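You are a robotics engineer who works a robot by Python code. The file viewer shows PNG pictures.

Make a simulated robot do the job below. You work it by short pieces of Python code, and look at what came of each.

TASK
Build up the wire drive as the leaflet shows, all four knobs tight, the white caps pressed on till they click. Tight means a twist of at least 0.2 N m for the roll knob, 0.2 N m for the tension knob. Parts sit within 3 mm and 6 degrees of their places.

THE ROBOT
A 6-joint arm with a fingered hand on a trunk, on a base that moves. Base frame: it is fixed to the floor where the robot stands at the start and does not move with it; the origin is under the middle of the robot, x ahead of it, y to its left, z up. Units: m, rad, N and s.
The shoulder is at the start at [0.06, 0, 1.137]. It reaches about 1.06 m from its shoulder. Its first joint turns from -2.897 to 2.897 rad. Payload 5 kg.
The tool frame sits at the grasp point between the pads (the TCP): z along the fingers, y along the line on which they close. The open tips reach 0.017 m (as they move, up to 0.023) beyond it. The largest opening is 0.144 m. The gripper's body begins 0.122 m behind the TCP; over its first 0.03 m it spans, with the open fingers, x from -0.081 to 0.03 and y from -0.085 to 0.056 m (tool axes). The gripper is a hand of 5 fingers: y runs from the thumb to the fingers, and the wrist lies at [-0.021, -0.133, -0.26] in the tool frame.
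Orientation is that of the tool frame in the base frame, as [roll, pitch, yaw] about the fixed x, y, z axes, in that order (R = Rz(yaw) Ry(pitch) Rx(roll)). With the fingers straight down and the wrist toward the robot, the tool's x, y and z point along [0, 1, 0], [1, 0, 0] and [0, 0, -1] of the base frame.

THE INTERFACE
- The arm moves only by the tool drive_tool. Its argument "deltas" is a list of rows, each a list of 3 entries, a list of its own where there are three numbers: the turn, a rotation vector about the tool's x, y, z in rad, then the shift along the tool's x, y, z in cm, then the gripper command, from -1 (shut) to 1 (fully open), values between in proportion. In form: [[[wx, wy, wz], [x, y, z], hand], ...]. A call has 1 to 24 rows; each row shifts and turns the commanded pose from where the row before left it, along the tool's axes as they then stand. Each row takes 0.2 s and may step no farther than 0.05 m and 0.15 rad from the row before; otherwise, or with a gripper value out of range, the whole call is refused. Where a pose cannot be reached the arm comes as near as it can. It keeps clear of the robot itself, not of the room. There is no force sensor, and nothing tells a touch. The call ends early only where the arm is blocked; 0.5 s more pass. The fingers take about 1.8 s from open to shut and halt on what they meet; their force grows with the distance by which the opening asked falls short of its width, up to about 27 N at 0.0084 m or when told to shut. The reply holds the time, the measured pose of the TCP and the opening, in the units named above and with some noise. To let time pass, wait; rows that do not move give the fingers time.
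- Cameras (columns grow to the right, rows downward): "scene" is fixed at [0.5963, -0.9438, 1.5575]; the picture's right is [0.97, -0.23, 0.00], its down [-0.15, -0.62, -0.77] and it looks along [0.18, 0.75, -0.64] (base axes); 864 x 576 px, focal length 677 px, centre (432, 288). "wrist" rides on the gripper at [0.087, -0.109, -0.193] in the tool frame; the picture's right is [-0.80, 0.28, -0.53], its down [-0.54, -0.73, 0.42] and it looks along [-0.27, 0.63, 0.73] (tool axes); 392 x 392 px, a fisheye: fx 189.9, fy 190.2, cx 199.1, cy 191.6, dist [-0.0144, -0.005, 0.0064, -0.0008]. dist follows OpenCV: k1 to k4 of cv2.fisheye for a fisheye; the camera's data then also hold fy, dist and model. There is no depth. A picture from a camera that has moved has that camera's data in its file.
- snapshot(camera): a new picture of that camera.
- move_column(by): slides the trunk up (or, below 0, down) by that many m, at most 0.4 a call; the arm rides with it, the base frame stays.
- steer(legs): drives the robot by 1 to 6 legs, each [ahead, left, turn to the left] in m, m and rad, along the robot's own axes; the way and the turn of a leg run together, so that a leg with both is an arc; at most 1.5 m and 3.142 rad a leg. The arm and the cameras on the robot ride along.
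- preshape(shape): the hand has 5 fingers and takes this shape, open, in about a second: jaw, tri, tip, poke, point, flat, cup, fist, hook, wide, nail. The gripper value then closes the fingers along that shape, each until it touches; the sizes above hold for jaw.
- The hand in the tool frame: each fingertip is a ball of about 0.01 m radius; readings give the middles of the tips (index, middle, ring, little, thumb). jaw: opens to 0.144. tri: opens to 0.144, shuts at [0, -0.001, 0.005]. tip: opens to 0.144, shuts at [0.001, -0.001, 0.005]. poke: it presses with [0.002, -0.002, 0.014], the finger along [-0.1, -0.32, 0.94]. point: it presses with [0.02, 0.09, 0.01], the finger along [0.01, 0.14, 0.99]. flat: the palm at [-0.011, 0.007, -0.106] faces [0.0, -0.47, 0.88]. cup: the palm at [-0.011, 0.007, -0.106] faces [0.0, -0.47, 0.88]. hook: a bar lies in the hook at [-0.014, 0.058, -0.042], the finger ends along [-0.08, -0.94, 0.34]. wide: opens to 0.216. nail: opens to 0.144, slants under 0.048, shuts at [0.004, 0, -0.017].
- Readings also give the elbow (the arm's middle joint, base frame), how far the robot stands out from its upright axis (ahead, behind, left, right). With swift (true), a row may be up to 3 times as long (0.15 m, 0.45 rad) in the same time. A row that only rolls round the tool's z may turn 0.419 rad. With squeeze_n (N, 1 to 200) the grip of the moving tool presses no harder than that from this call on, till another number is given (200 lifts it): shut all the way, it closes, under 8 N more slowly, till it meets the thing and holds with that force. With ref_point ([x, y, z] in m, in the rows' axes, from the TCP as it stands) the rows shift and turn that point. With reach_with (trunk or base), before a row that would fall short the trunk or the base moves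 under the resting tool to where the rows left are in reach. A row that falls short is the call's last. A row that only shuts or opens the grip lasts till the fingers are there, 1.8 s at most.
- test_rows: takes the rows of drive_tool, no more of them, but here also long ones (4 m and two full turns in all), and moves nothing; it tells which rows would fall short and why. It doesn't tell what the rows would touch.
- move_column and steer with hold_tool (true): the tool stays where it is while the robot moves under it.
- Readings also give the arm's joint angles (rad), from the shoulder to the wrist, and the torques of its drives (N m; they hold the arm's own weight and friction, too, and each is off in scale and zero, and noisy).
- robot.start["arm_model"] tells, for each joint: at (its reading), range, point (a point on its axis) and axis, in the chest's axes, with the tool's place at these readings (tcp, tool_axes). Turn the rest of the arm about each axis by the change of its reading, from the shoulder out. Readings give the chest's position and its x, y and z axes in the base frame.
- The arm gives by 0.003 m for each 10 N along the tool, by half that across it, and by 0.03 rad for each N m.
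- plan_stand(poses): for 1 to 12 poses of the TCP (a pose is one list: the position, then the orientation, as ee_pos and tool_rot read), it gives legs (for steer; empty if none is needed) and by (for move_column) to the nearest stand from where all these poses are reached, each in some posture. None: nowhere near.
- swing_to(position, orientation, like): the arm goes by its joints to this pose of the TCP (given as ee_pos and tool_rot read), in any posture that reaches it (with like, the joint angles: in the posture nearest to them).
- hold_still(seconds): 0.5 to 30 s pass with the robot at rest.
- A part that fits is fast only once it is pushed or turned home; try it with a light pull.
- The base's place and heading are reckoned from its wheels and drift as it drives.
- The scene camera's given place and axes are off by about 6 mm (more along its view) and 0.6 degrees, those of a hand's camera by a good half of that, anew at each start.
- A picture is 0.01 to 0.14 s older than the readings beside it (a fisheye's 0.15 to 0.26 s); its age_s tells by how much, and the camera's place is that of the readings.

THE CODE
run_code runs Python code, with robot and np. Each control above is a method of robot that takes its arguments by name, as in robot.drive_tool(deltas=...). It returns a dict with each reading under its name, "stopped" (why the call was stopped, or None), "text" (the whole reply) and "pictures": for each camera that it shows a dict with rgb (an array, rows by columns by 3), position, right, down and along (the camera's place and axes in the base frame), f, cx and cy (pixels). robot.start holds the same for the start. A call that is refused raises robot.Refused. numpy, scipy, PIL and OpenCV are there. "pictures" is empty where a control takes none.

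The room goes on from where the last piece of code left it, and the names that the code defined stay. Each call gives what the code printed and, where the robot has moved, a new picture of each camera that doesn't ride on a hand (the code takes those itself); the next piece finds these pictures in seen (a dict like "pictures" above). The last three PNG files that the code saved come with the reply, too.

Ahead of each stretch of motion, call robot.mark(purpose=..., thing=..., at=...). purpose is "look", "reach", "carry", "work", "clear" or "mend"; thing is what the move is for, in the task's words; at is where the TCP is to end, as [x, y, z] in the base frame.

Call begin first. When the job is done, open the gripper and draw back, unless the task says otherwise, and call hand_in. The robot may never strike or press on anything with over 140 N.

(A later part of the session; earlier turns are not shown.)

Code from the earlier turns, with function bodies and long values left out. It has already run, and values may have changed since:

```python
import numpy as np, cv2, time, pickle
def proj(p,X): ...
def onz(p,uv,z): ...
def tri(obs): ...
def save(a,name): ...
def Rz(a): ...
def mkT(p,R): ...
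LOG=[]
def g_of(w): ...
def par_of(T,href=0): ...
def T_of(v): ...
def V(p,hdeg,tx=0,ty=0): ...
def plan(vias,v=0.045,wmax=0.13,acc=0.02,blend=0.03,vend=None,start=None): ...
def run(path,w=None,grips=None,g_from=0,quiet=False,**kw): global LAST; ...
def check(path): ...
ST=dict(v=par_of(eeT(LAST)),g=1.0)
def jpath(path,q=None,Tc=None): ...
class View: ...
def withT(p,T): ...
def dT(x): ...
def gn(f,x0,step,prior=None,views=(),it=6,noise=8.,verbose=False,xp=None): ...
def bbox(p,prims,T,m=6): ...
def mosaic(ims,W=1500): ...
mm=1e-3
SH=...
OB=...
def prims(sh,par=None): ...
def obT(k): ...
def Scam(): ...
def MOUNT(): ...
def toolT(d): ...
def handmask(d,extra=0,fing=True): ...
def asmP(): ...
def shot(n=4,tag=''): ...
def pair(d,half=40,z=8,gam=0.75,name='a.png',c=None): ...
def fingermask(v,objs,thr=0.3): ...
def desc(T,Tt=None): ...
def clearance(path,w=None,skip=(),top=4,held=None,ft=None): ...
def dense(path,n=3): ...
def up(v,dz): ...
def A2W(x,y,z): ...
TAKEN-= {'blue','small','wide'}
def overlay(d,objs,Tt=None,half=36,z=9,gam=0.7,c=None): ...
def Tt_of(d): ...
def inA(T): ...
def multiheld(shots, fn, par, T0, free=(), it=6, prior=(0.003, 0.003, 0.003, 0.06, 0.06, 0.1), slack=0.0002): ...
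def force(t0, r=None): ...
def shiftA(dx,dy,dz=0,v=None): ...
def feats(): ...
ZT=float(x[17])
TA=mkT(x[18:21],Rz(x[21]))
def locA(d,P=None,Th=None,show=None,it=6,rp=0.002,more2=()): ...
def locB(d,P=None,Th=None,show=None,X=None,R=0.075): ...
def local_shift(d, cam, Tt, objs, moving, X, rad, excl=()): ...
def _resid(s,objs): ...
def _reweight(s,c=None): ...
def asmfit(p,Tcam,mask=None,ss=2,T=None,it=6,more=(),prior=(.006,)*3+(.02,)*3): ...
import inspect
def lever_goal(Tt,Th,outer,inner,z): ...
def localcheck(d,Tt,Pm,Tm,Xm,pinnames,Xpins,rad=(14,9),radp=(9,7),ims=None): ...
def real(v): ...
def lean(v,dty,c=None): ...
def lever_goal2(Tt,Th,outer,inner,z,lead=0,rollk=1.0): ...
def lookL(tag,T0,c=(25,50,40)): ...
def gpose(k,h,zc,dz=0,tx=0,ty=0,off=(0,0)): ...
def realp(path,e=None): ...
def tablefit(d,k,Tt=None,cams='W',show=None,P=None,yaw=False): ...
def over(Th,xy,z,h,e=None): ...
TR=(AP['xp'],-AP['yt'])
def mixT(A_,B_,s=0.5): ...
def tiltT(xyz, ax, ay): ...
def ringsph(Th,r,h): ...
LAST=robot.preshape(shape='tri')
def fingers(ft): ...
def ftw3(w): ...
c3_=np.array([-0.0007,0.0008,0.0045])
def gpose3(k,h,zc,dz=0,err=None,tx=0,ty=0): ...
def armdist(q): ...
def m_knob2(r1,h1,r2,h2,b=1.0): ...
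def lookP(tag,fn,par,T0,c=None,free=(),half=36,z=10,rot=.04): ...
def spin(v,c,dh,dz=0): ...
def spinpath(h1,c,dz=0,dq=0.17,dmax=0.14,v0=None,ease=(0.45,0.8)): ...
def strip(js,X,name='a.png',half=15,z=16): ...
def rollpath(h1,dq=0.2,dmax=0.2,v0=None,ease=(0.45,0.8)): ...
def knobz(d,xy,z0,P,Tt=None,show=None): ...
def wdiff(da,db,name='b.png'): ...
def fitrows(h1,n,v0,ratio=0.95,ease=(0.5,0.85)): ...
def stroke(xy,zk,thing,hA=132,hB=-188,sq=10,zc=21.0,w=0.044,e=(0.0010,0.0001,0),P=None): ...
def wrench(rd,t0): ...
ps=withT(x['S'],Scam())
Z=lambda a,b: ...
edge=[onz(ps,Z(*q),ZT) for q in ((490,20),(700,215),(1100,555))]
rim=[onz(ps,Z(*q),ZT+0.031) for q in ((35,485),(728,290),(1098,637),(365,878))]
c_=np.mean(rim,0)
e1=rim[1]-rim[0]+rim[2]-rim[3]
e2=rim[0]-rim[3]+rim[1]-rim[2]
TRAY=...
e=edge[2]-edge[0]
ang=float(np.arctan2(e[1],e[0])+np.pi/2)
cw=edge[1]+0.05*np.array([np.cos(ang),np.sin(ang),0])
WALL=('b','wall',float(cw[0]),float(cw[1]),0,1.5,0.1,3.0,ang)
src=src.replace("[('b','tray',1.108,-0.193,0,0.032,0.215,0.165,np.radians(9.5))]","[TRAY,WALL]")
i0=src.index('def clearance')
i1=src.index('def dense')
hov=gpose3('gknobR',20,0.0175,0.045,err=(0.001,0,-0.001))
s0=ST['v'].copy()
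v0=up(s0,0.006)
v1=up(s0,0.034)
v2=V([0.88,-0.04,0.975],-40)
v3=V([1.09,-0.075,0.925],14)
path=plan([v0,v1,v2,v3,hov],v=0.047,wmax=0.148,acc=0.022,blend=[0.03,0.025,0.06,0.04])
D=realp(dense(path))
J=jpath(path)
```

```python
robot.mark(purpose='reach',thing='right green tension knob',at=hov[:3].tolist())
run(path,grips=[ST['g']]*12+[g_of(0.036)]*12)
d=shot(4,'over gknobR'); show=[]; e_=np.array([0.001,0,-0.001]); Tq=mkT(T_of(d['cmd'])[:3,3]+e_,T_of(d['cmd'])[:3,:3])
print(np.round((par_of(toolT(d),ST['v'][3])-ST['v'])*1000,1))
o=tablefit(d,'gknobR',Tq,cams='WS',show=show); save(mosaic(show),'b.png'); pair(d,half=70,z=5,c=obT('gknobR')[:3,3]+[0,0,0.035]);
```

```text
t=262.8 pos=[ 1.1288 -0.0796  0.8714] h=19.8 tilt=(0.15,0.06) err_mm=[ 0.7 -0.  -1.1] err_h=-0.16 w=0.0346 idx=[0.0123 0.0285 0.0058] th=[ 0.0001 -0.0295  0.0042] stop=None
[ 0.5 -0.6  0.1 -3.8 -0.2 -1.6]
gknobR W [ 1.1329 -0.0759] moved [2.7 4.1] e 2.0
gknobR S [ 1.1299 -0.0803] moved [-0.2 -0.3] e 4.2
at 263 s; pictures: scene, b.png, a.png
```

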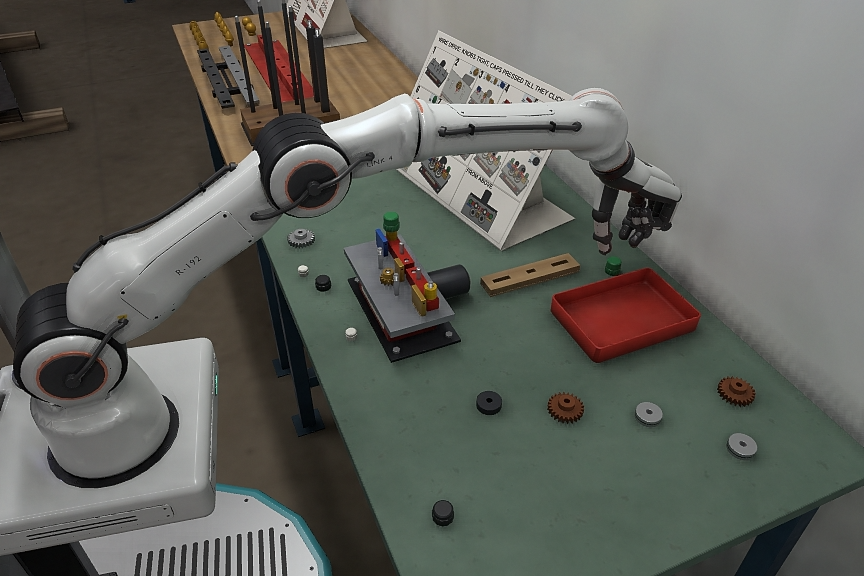

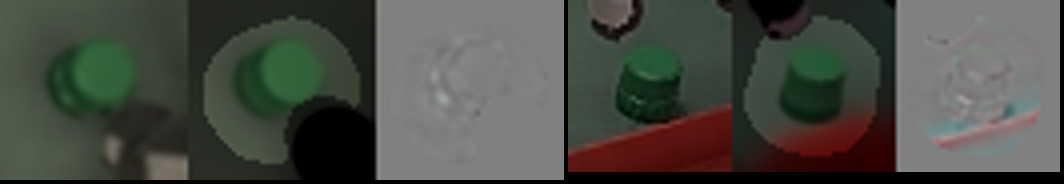

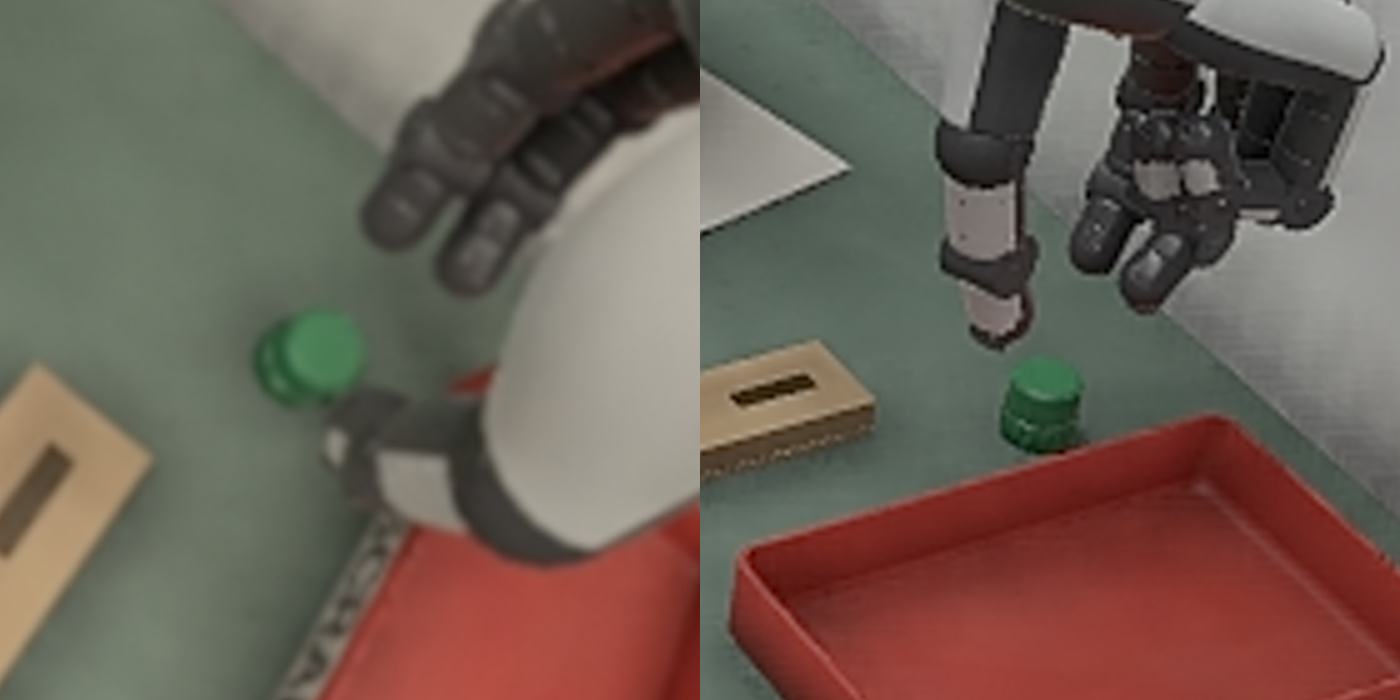

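```python
F=fingers(d['rd']['fingertips'])
ov=overlay(d,[(F,Tq),(prims('gknob'),o['W'])],Tq,half=36,z=10,c=obT('gknobR')[:3,3]+[0,0,0.045])
x=LOG[[i for i,x in enumerate(LOG) if x['tag']=='gknobL over stud'][0]]
ov2=overlay(x,[(fingers(x['rd']['fingertips']),Tt_of(x))],Tt_of(x),half=36,z=10)
save(np.hstack([ov[1],ov2[1]]),'a.png')
pw=withT(d['W'],Tq@MOUNT()); ps=withT(d['S'],Scam())
print(tri([(pw,proj(pw,o['W'][:3,3])),(ps,proj(ps,o['S'][:3,3]))]),ZT)
```

```text
(array([ 1.1334, -0.0762,  0.8013]), [array([-0.52,  0.36]), array([ 0.52, -0.23])]) 0.8045324508218832
at 263 s; pictures: a.png
```

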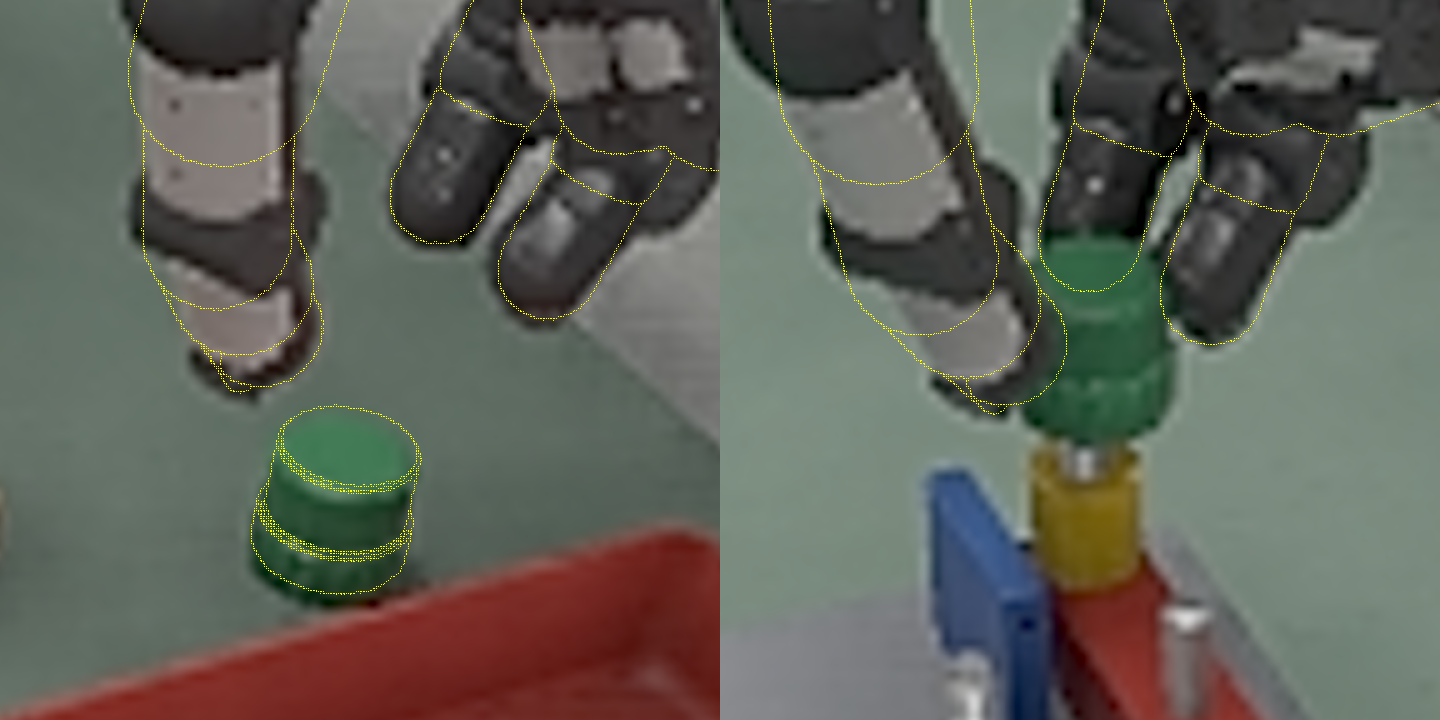

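```python
OB['gknobR'][1:3]=[1.1335,-0.0762]
g=gpose3('gknobR',20,0.0163,err=e_)
robot.mark(purpose='reach',thing='right green tension knob',at=g[:3].tolist())
a=up(g,0.025); path=plan([a,g],v=0.02,acc=0.012,vend=0.005,blend=0.012); run(path,w=0.034)
d=shot(4,'around gknobR'); Tq=mkT(T_of(d['cmd'])[:3,3]+e_+[0,0,0.0012],T_of(d['cmd'])[:3,:3]); o=tablefit(d,'gknobR',Tq); Thk=np.linalg.inv(Tq)@o['W']; print(desc(Thk))
if np.hypot(*(Thk[:2,3]-c3_[:2]))<0.0025:
    run([ST['v'].copy()],w=0,squeeze_n=14); print(np.array(LAST['fingertips'])[[0,1,4]].ravel()*1000); d=shot(4,'gknobR gripped')
pair(d,half=36,z=10);
```

```text
t=264.1 pos=[ 1.1326 -0.0758  0.8256] h=19.8 tilt=(-0.21,0.11) err_mm=[ 1.1  0.  -0.7] err_h=-0.22 w=0.0335 idx=[0.0114 0.0271 0.0061] th=[-0.0003 -0.0272  0.0037] stop=None
gknobR W [ 1.1311 -0.0772] moved [-2.4 -1. ] e 1.9
tool xyz [-0.81 -1.75 22.  ] tilt(axis in tool x,y) [0. 0.] yaw -20.0
at 264 s; pictures: scene, a.png
```

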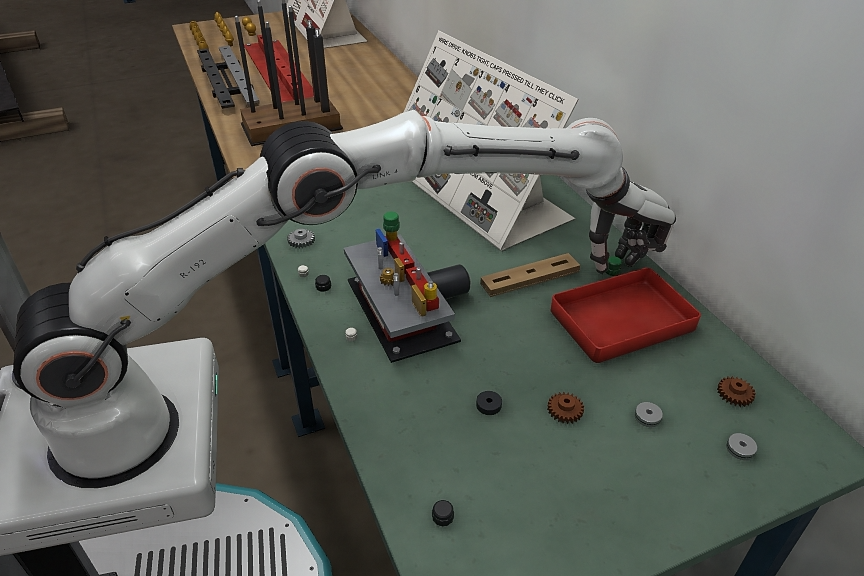

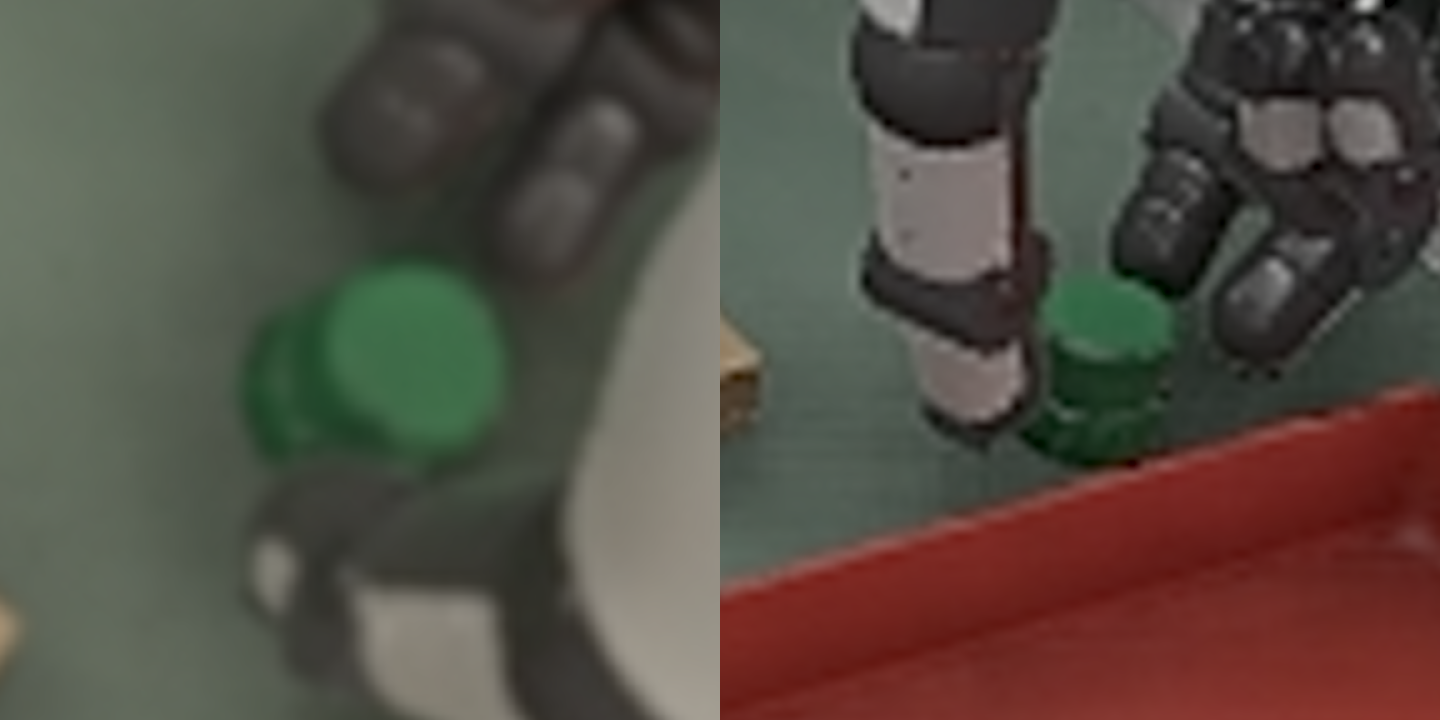

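```python
run([ST['v'].copy()],w=0,squeeze_n=14); ft=np.array(LAST['fingertips']); print(ft[[0,1,4]].ravel()*1000)
d=shot(4,'gknobR gripped'); o=tablefit(d,'gknobR',Tq); print(desc(np.linalg.inv(Tq)@o['W'])); TAKEN.add('gknobR')
Th0=tiltT((-0.8,0.2,22.2),-1.5,0.5)
g=over(Th0,TR,52.5,35,e=np.array([0.0003,0.0,-0.0005])); print(g[:3],np.degrees(g[3:]))
v1=up(ST['v'],0.07); v1[0]-=0.01; v2=up(g,0.028); v2[0]+=0.12; v2[1]+=0.03; v2[3]=np.radians(30); v3=up(g,0.026)
path=plan([v1,v2,v3,g],v=0.045,acc=0.016,blend=[0.05,0.08,0.022],vend=0.005); print(len(path))
print(clearance(realp(dense(path))[2:],ft=ft,held=ringsph(Th0,13.7,23),top=6)); J=jpath(path); print(J[:,7].all(),np.abs(np.diff(J[:,:7],axis=0)).max(0).round(2)); pair(d,half=36,z=10);
```

```text
t=265.6 pos=[ 1.1326 -0.0757  0.8258] h=19.8 tilt=(-0.21,0.11) err_mm=[ 1.1  0.1 -0.5] err_h=-0.22 w=0.0155 idx=[0.0129 0.0145 0.0062] th=[ 0.0001 -0.0203  0.0038] stop=None
[ 12.9  14.5   6.2 -11.8  17.2   4.8   0.1 -20.3   3.8]
gknobR W [ 1.1324 -0.0776] moved [-1.1 -1.4] e 1.6
tool xyz [-1.64 -0.75 22.  ] tilt(axis in tool x,y) [0. 0.] yaw -20.0
[ 0.7703 -0.1738  0.9478] [35.     -0.5001 -1.5   ]
13
[('table', 7.0, 'held', 0), ('_ttR', 9.1, 'held', 37), ('yelRring', 14.6, 'held', 37), ('_tR', 15.9, 'held', 37), ('wall', 16.6, 'palm', 0), ('wideg', 21.3, 'held', 37)]
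True [0.03 0.15 0.   0.21 0.06 0.06 0.09]
at 266 s; pictures: scene, a.png
```

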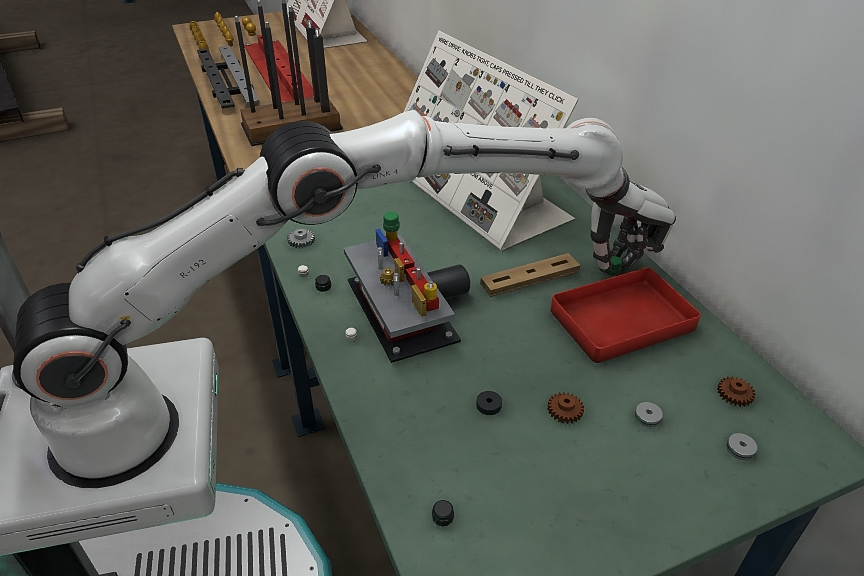

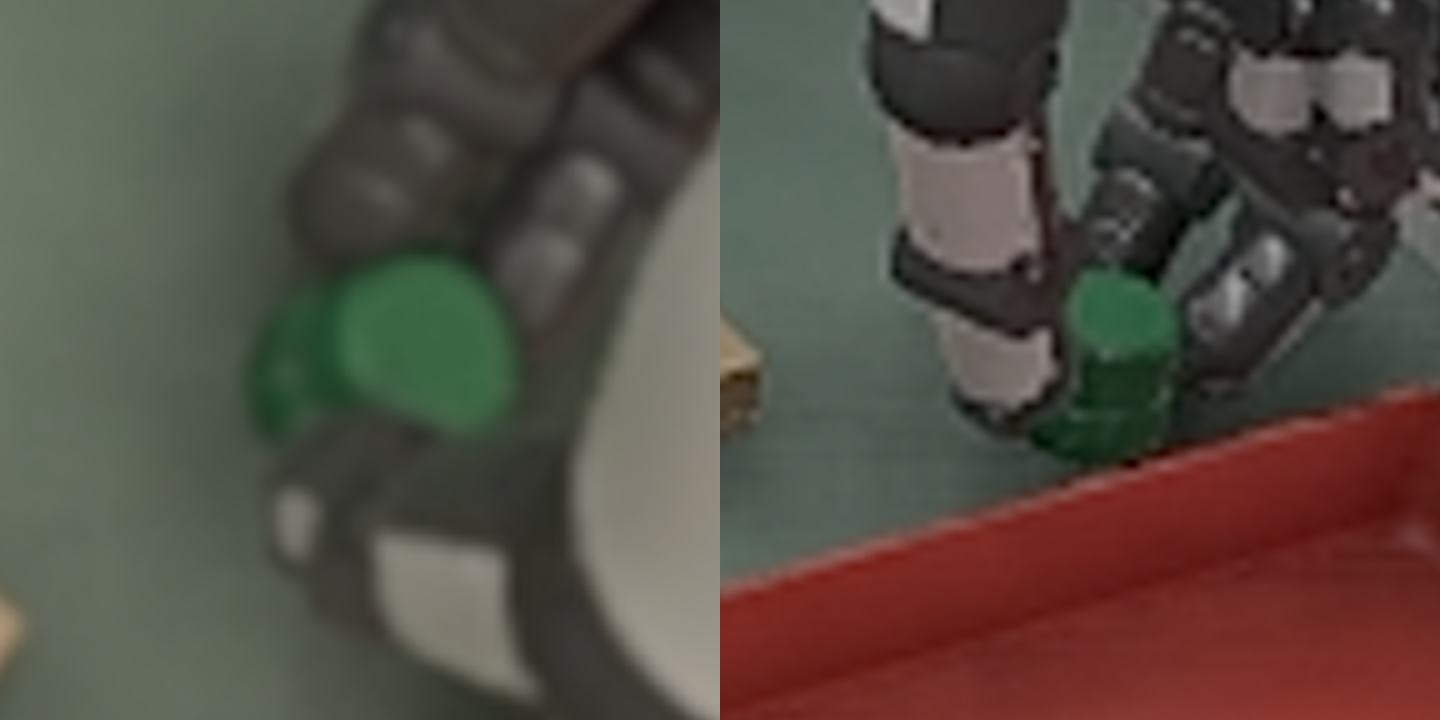

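```python
robot.mark(purpose='carry',thing='right green tension knob',at=g[:3].tolist())
run(path,squeeze_n=14); t0=np.array(LAST['joint torques']); print(np.array(LAST['fingertips'])[[0,1,4]].ravel()*1000)
d,Tt,Th=lookP('gknobR over stud',*SH['gknob'],Th0,rot=0.08)
```

```text
t=268.5 pos=[ 0.7706 -0.1743  0.9474] h=35.0 tilt=(-0.55,-1.43) err_mm=[ 0.3 -0.5 -0.4] err_h=0.02 w=0.0142 idx=[0.0129 0.0145 0.0062] th=[ 0.0015 -0.0211  0.0044] stop=None
[ 12.9  14.5   6.2 -13.7  16.6   5.9   1.5 -21.1   4.4]
vs cmd (mm,mrad): vis [ 1.2  0.9  1.2  0.2 -2.3 -1.2] ee [ 0.3 -0.5 -0.4  0.3 -0.9  1.2] cam [-0.8  0.7 -0.7  0.5 -3.4  1.4]
inner shift [-0.22 -0.09] tool moves by [ 0.12 -0.19  0.09] n 2160
tool xyz [-0.83  0.12 24.01] tilt(axis in tool x,y) [-2.5  1.2] yaw 0.0 e 4.11
asm xyz [ 26.4  -82.98  52.52] tilt [ 0.86 -0.58] yaw 24.97
at 269 s; pictures: scene, b.png
```

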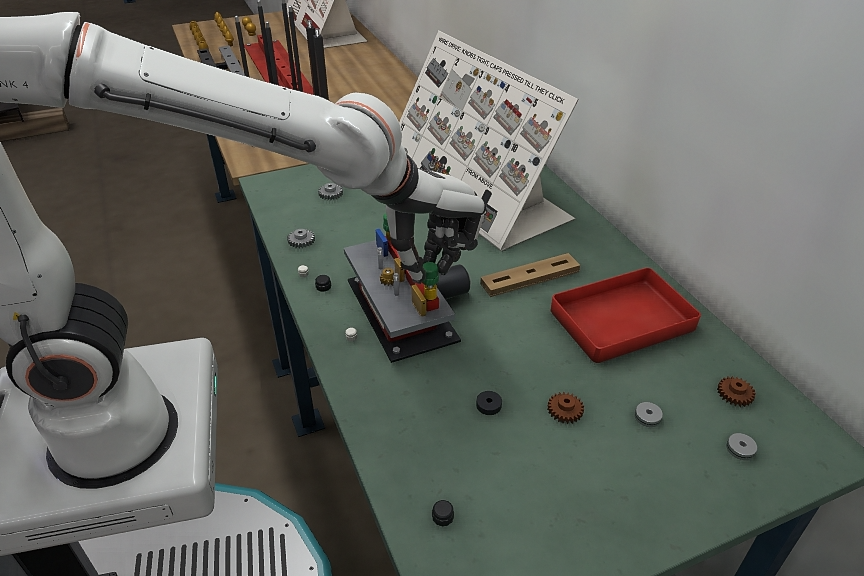

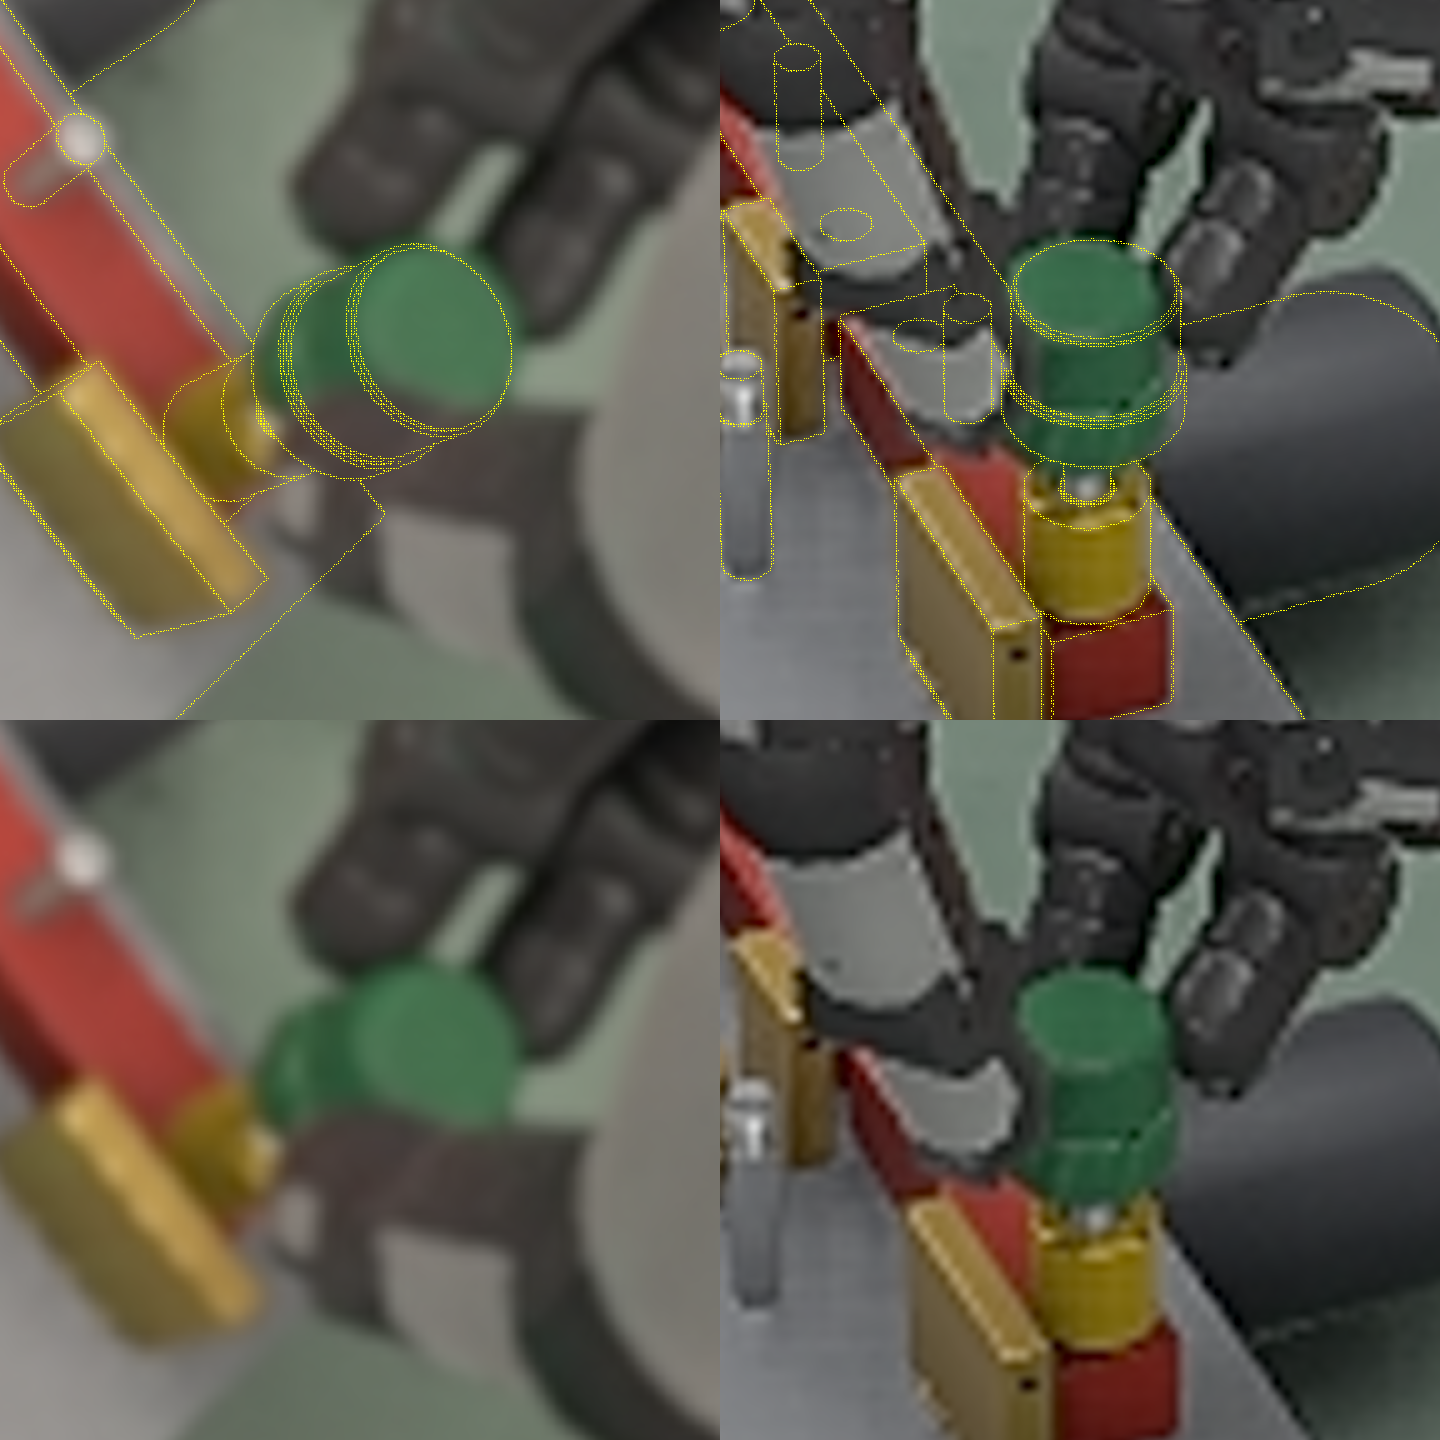

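```python
Pk=prims('gknob')
for T0_ in (Th,tiltT((-0.8,-1.0,23.5),-1.5,0.0)):
    Th2,pp,e,vs=multiheld([(d,Tt,[(asmP(),TA)],'WS')],*SH['gknob'],T0_,it=10,prior=(.003,.003,.003,.04,.04,.001)); print(desc(Th2),round(e,2),inA(Tt@Th2))
ims=[v.show(5) for v in vs]
print(localcheck(d,Tt,Pk,Tt@Th2,(Tt@Th2@np.array([0,0,0.010,1]))[:3],('yelRring','_ttR','_tR'),[A2W(25.2,-83.4,30),A2W(25.2,-83.4,30)],rad=(18,14),radp=(10,10),ims=None))
save(mosaic(ims),'a.png'); save(np.hstack(overlay(d,[(Pk,Tt@Th2),(asmP(),TA)],Tt,half=24,z=15,c=A2W(25.2,-83.4,56))),'b.png')
```

```text
tool xyz [-1.54  0.42 25.63] tilt(axis in tool x,y) [-2.4  2.5] yaw 0.1 4.12 asm xyz [ 27.01 -83.52  50.91] tilt [2.03 0.08] yaw 24.99
tool xyz [-1.34  0.76 25.34] tilt(axis in tool x,y) [-2.1  3.9] yaw 0.1 4.12 asm xyz [ 27.23 -83.2   51.2 ] tilt [3.22 0.94] yaw 24.99
W part [-0.19  0.13] [0.11 0.1 ] pin [-0.05 -1.25] [0.17 0.11] dir [-0.26 -0.97  0.  ]
S part [-0.27 -0.03] [0.09 0.06] pin [-0.31  0.92] [0.06 0.06] dir [ 0.92 -0.4  -0.  ]
[0.1016 0.122 ]
at 269 s; pictures: a.png, b.png
```

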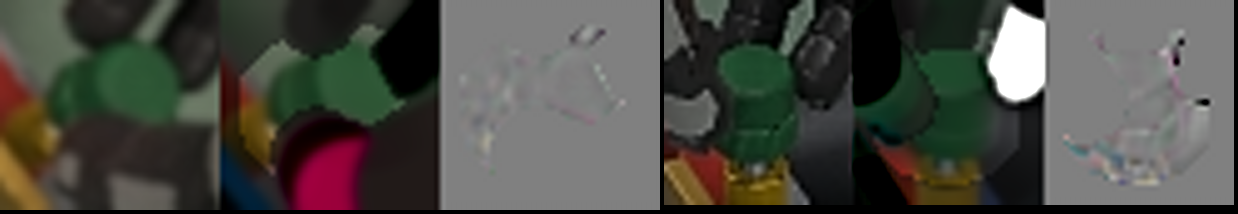

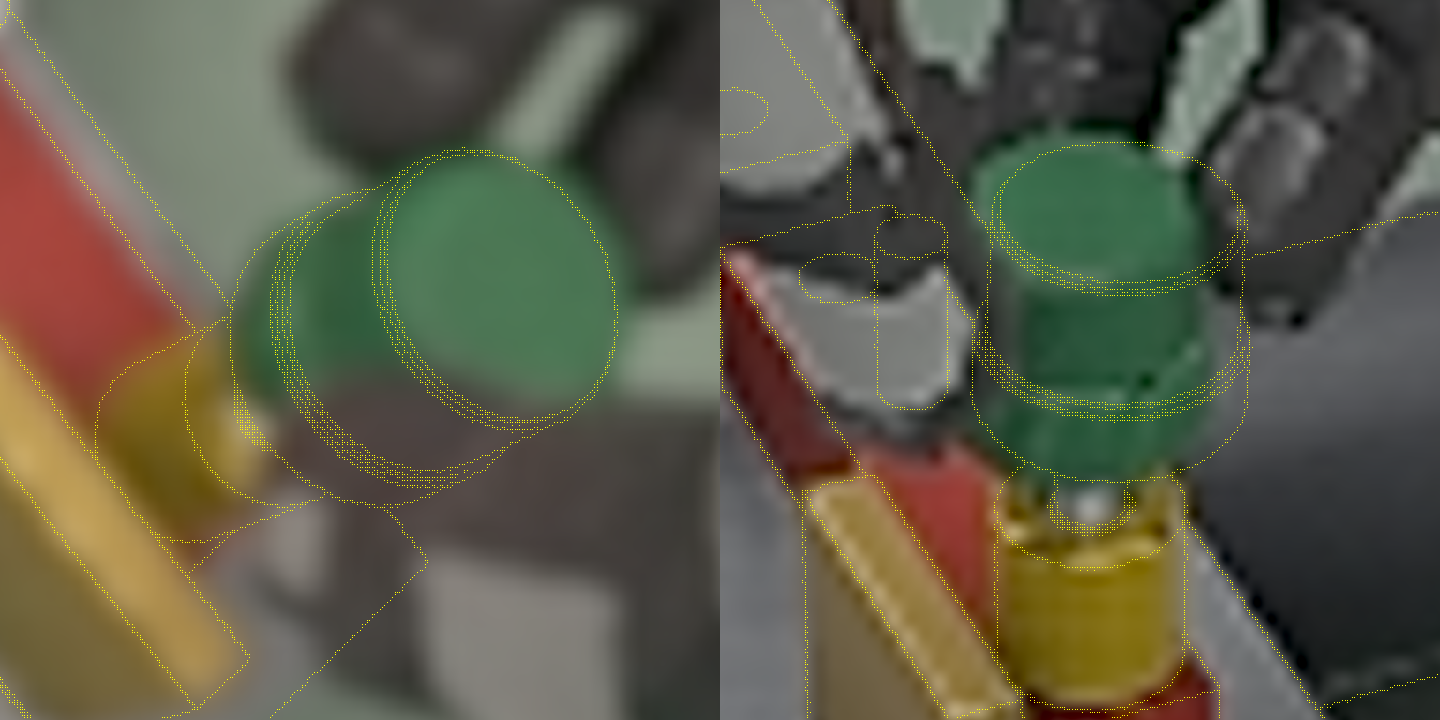

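```python
CWT=np.array([1,1,1.],np.float32)
_resid_hp=_resid
def _resid2(s,objs): return (_resid_hp(s,objs).reshape(-1,3)*CWT).ravel()
View.resid=_resid2
CWT[:]=(0.5,3,3)
for T0_ in (np.linalg.inv(Tt)@TA@mkT([0.0248,-0.0829,0.0535],Rz(np.radians(25))),Th):
    Th2,pp,e,vs=multiheld([(d,Tt,[(asmP(),TA)],'WS')],*SH['gknob'],T0_,it=8,prior=(.003,.003,.003,.04,.04,.001)); print(desc(Th2),round(e,2),inA(Tt@Th2))
    if T0_ is not Th: Th3=Th2
save(mosaic([v.show(5) for v in vs]),'a.png'); save(np.hstack(overlay(d,[(Pk,Tt@Th3),(asmP(),TA)],Tt,half=24,z=15,c=A2W(25.2,-83.4,56))),'b.png')
```

```text
tool xyz [-0.6  -3.44 23.63] tilt(axis in tool x,y) [-2.3  1.8] yaw 0.1 3.51 asm xyz [ 23.07 -84.27  52.84] tilt [ 1.34 -0.14] yaw 25.01
tool xyz [-0.74 -3.49 23.76] tilt(axis in tool x,y) [-2.1  2.1] yaw 0.1 3.56 asm xyz [ 23.09 -84.42  52.72] tilt [1.53 0.16] yaw 24.98
at 269 s; pictures: a.png, b.png
```

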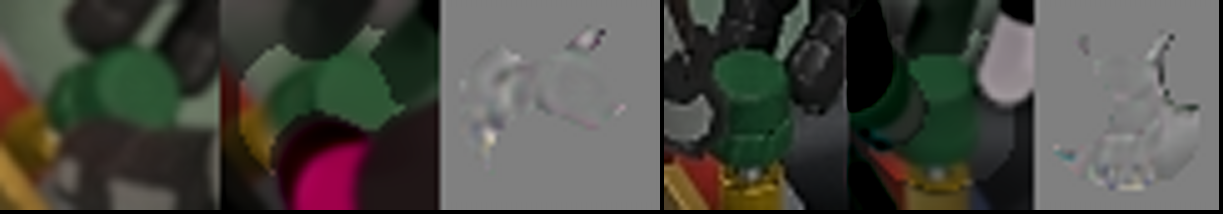

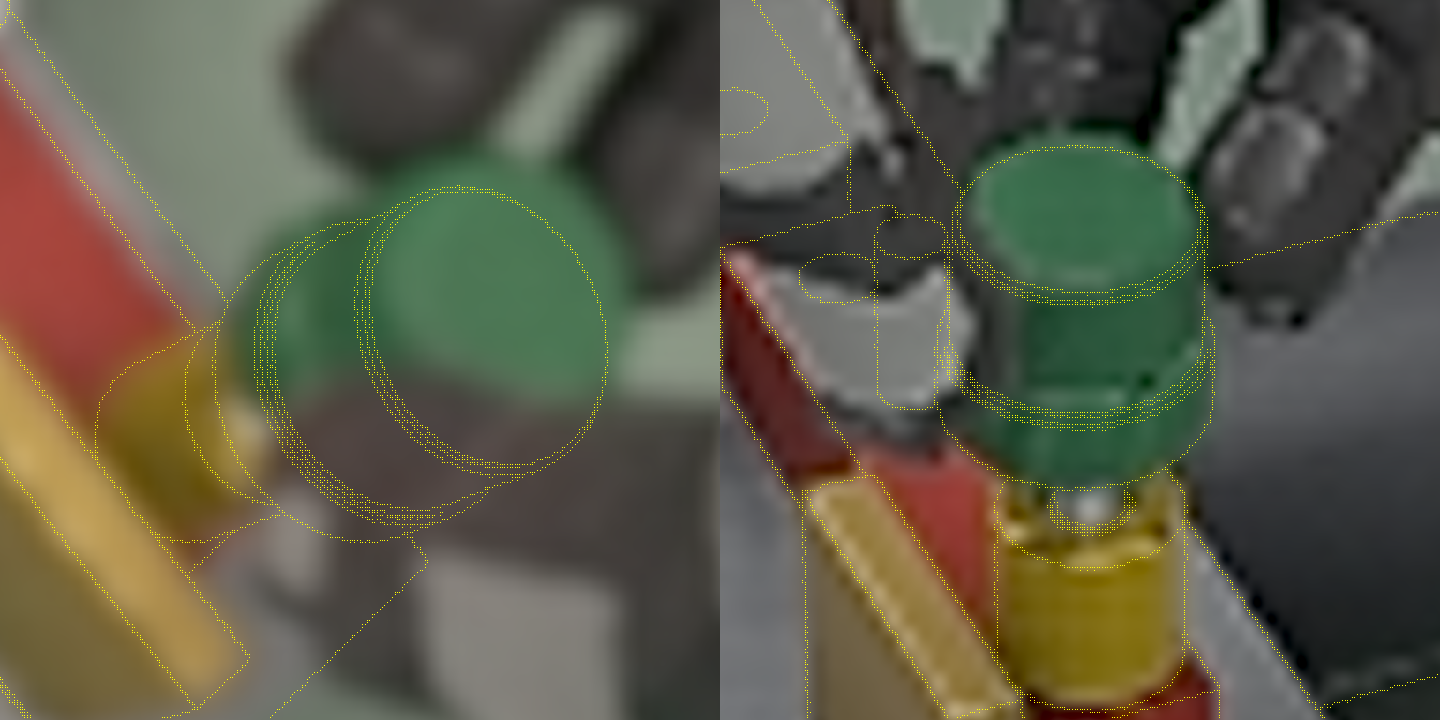

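```python
CWT[:]=1
Xc=A2W(25.2,-83.4,56); pw=withT(d['W'],Tt@MOUNT()); ps=withT(d['S'],Scam())
def unz(p,X,half,z,q): c=np.round(proj(p,X)); return c-half+(np.array(q,float)-(z-1)/2)/z
uw=unz(pw,Xc,24,15,(503,287)); us=unz(ps,Xc,24,15,(1083-720,207))
X,res=tri([(pw,uw),(ps,us)]); print((np.linalg.inv(TA)@np.r_[X,1])[:3]*1000,res,(np.linalg.inv(Tt)@np.r_[X,1])[:3]*1000)
save(np.hstack(overlay(d,[(fingers(d['rd']['fingertips']),Tt),(asmP(),TA)],Tt,half=90,z=4,c=A2W(25.2,-50,40))),'b.png')
```

```text
[ 25.5182 -82.5187  76.605 ] [array([-0.56,  0.55]), array([ 0.46, -0.48])] [-0.7004 -0.2224 -0.1011]
at 269 s; pictures: b.png
```

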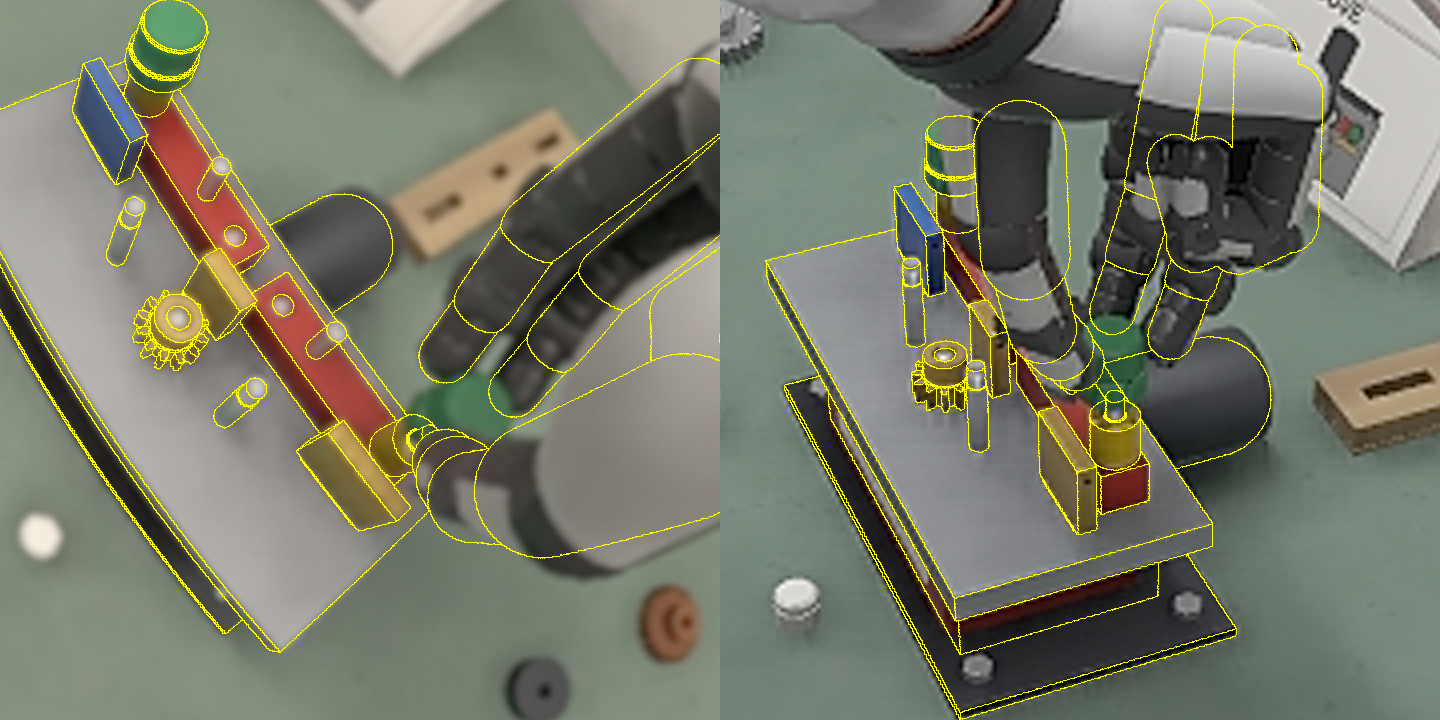

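```python
def heldfit2(d,Tt,P,T0,rot=.04,yaw=.001,it=5,cw=(0.8,1.8,1.8),cams='WS',world=None,px=4):
    CWT[:]=cw; F=fingers(d['rd']['fingertips']); VS=[]; world=[(asmP(),TA)] if world is None else world
    for cam in cams:
        C=np.linalg.inv(MOUNT()) if cam=='W' else np.linalg.inv(Scam())@Tt
        v=View(d[cam],bbox(withT(d[cam],np.linalg.inv(C)),P,T0,11),ss=4,mask=handmask(d,fing=False) if cam=='W' else None)
        oth=[(F,C)]+[(Q,C@np.linalg.inv(Tt)@T) for Q,T in world]; VS.append((v,C,oth,v.wt.copy()))
    def Tj(x,j): return mkT(T0[:3,2]*x[6]*(1 if j==0 else -1),np.eye(3))@T0@dT(x)
    f=lambda x:np.concatenate([v.resid([(P,C@Tj(x,j))]+oth) for j,(v,C,oth,_) in enumerate(VS)])
    x=np.zeros(7)
    for rep_ in range(2):
        for j,(v,C,oth,w0) in enumerate(VS): v.wt=w0*fingermask(v,[(P,C@Tj(x,j))]+oth,0.15); v.near([(P,C@Tj(x,j))],px); v.rw=np.ones_like(v.wt)
        x,Cv,e=gn(f,x,[3e-4]*3+[.015]*3+[3e-4],[.003]*3+[rot,rot,yaw,.0012],[a[0] for a in VS],it=it,xp=np.zeros(7))
    CWT[:]=1; return T0@dT(x),x[6]*1000,e,[a[0] for a in VS]
T0_=np.linalg.inv(Tt)@TA@mkT([0.0252,-0.0828,0.053],Rz(np.radians(25)))
for cw in ((1,1,1),(0.8,1.8,1.8),(0.5,3,3)):
    Th2,sk,e,vs=heldfit2(d,Tt,Pk,T0_,cw=cw); print(cw,desc(Th2),'skew %.2f e %.2f'%(sk,e),inA(Tt@Th2))
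    if cw[0]==0.8: Th3=Th2; save(mosaic([v.show(5) for v in vs]),'a.png')
save(np.hstack(overlay(d,[(Pk,Tt@Th3),(asmP(),TA)],Tt,half=24,z=15,c=A2W(25.2,-83.4,56))),'b.png')
```

```text
(1, 1, 1) tool xyz [ 1.07 -2.07 22.27] tilt(axis in tool x,y) [-2.9  1.7] yaw 0.1 skew 3.36 e 3.61 asm xyz [ 23.58 -82.14  54.18] tilt [ 1.47 -0.73] yaw 25.01
(0.8, 1.8, 1.8) tool xyz [ 1.02 -1.92 22.24] tilt(axis in tool x,y) [-2.2  1.3] yaw 0.1 skew 3.36 e 3.33 asm xyz [ 23.73 -82.13  54.2 ] tilt [ 0.9  -0.27] yaw 25.00
(0.5, 3, 3) tool xyz [ 0.46 -2.05 22.52] tilt(axis in tool x,y) [-1.4  1. ] yaw 0.1 skew 2.75 e 3.37 asm xyz [ 23.86 -82.7   53.94] tilt [0.28 0.33] yaw 25.00
at 269 s; pictures: a.png, b.png
```

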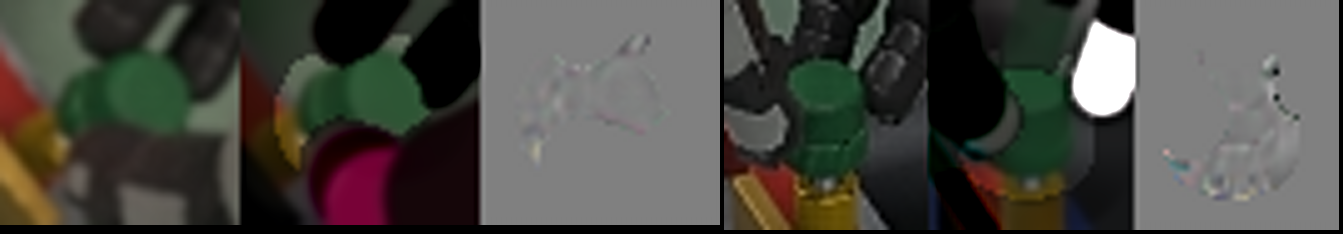

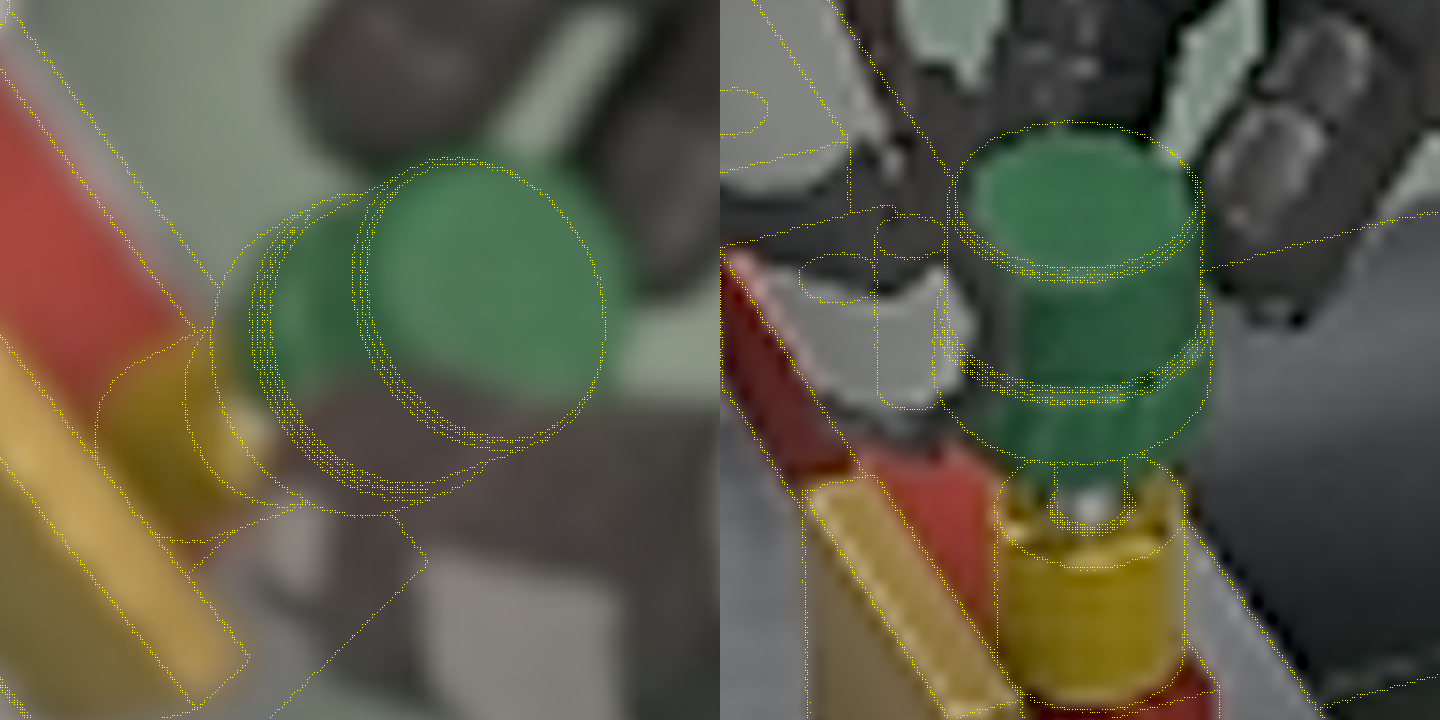

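```python
a1=shiftA(0.6,-0.7,-1.5); g=shiftA(0,0,-7.8,a1)
robot.mark(purpose='carry',thing='right green tension knob',at=g[:3].tolist())
run([a1,shiftA(0,0,-2,a1),shiftA(0,0,-4.2,a1),shiftA(0,0,-6.2,a1),g],squeeze_n=14); print(force(t0))
d=shot(4,'gknobR on stud'); Tt=locB(d,Pk,Th0); print('z',knobz(d,TR,47,Pk,Tt))
TkR=TA@mkT([TR[0]*mm,TR[1]*mm,0.0463],np.eye(3)); print(desc(np.linalg.inv(Tt)@TkR))
a,b,_,_=pair(d,half=24,z=15,c=A2W(25.2,-83.4,56),name=None); save(np.vstack([np.hstack(overlay(d,[(Pk,TkR),(asmP(),TA)],Tt,half=24,z=15,c=A2W(25.2,-83.4,56))),np.hstack([a,b])]),'b.png')
```

```text
t=270.0 pos=[ 0.7715 -0.1745  0.9392] h=35.0 tilt=(-0.49,-1.49) err_mm=[ 0.5 -0.1  0.7] err_h=0.02 w=0.0151 idx=[0.0129 0.0145 0.0062] th=[ 0.0015 -0.0211  0.0044] stop=None
[1.6 0.5 3.2]
vs cmd (mm,mrad): vis [0.2 0.6 0.9 2.6 0.1 0.3] ee [ 0.5 -0.1  0.7  0.3  0.1  0.2] cam [-0.9  0.8  1.4  1.1 -4.3  1.1]
inner shift [-0.05 -0.06] tool moves by [ 0.01 -0.08  0.01] n 2171
z 46.43
tool xyz [-0.46 -0.29 20.47] tilt(axis in tool x,y) [-1.5  0.5] yaw -25.1
at 270 s; pictures: scene, b.png
```

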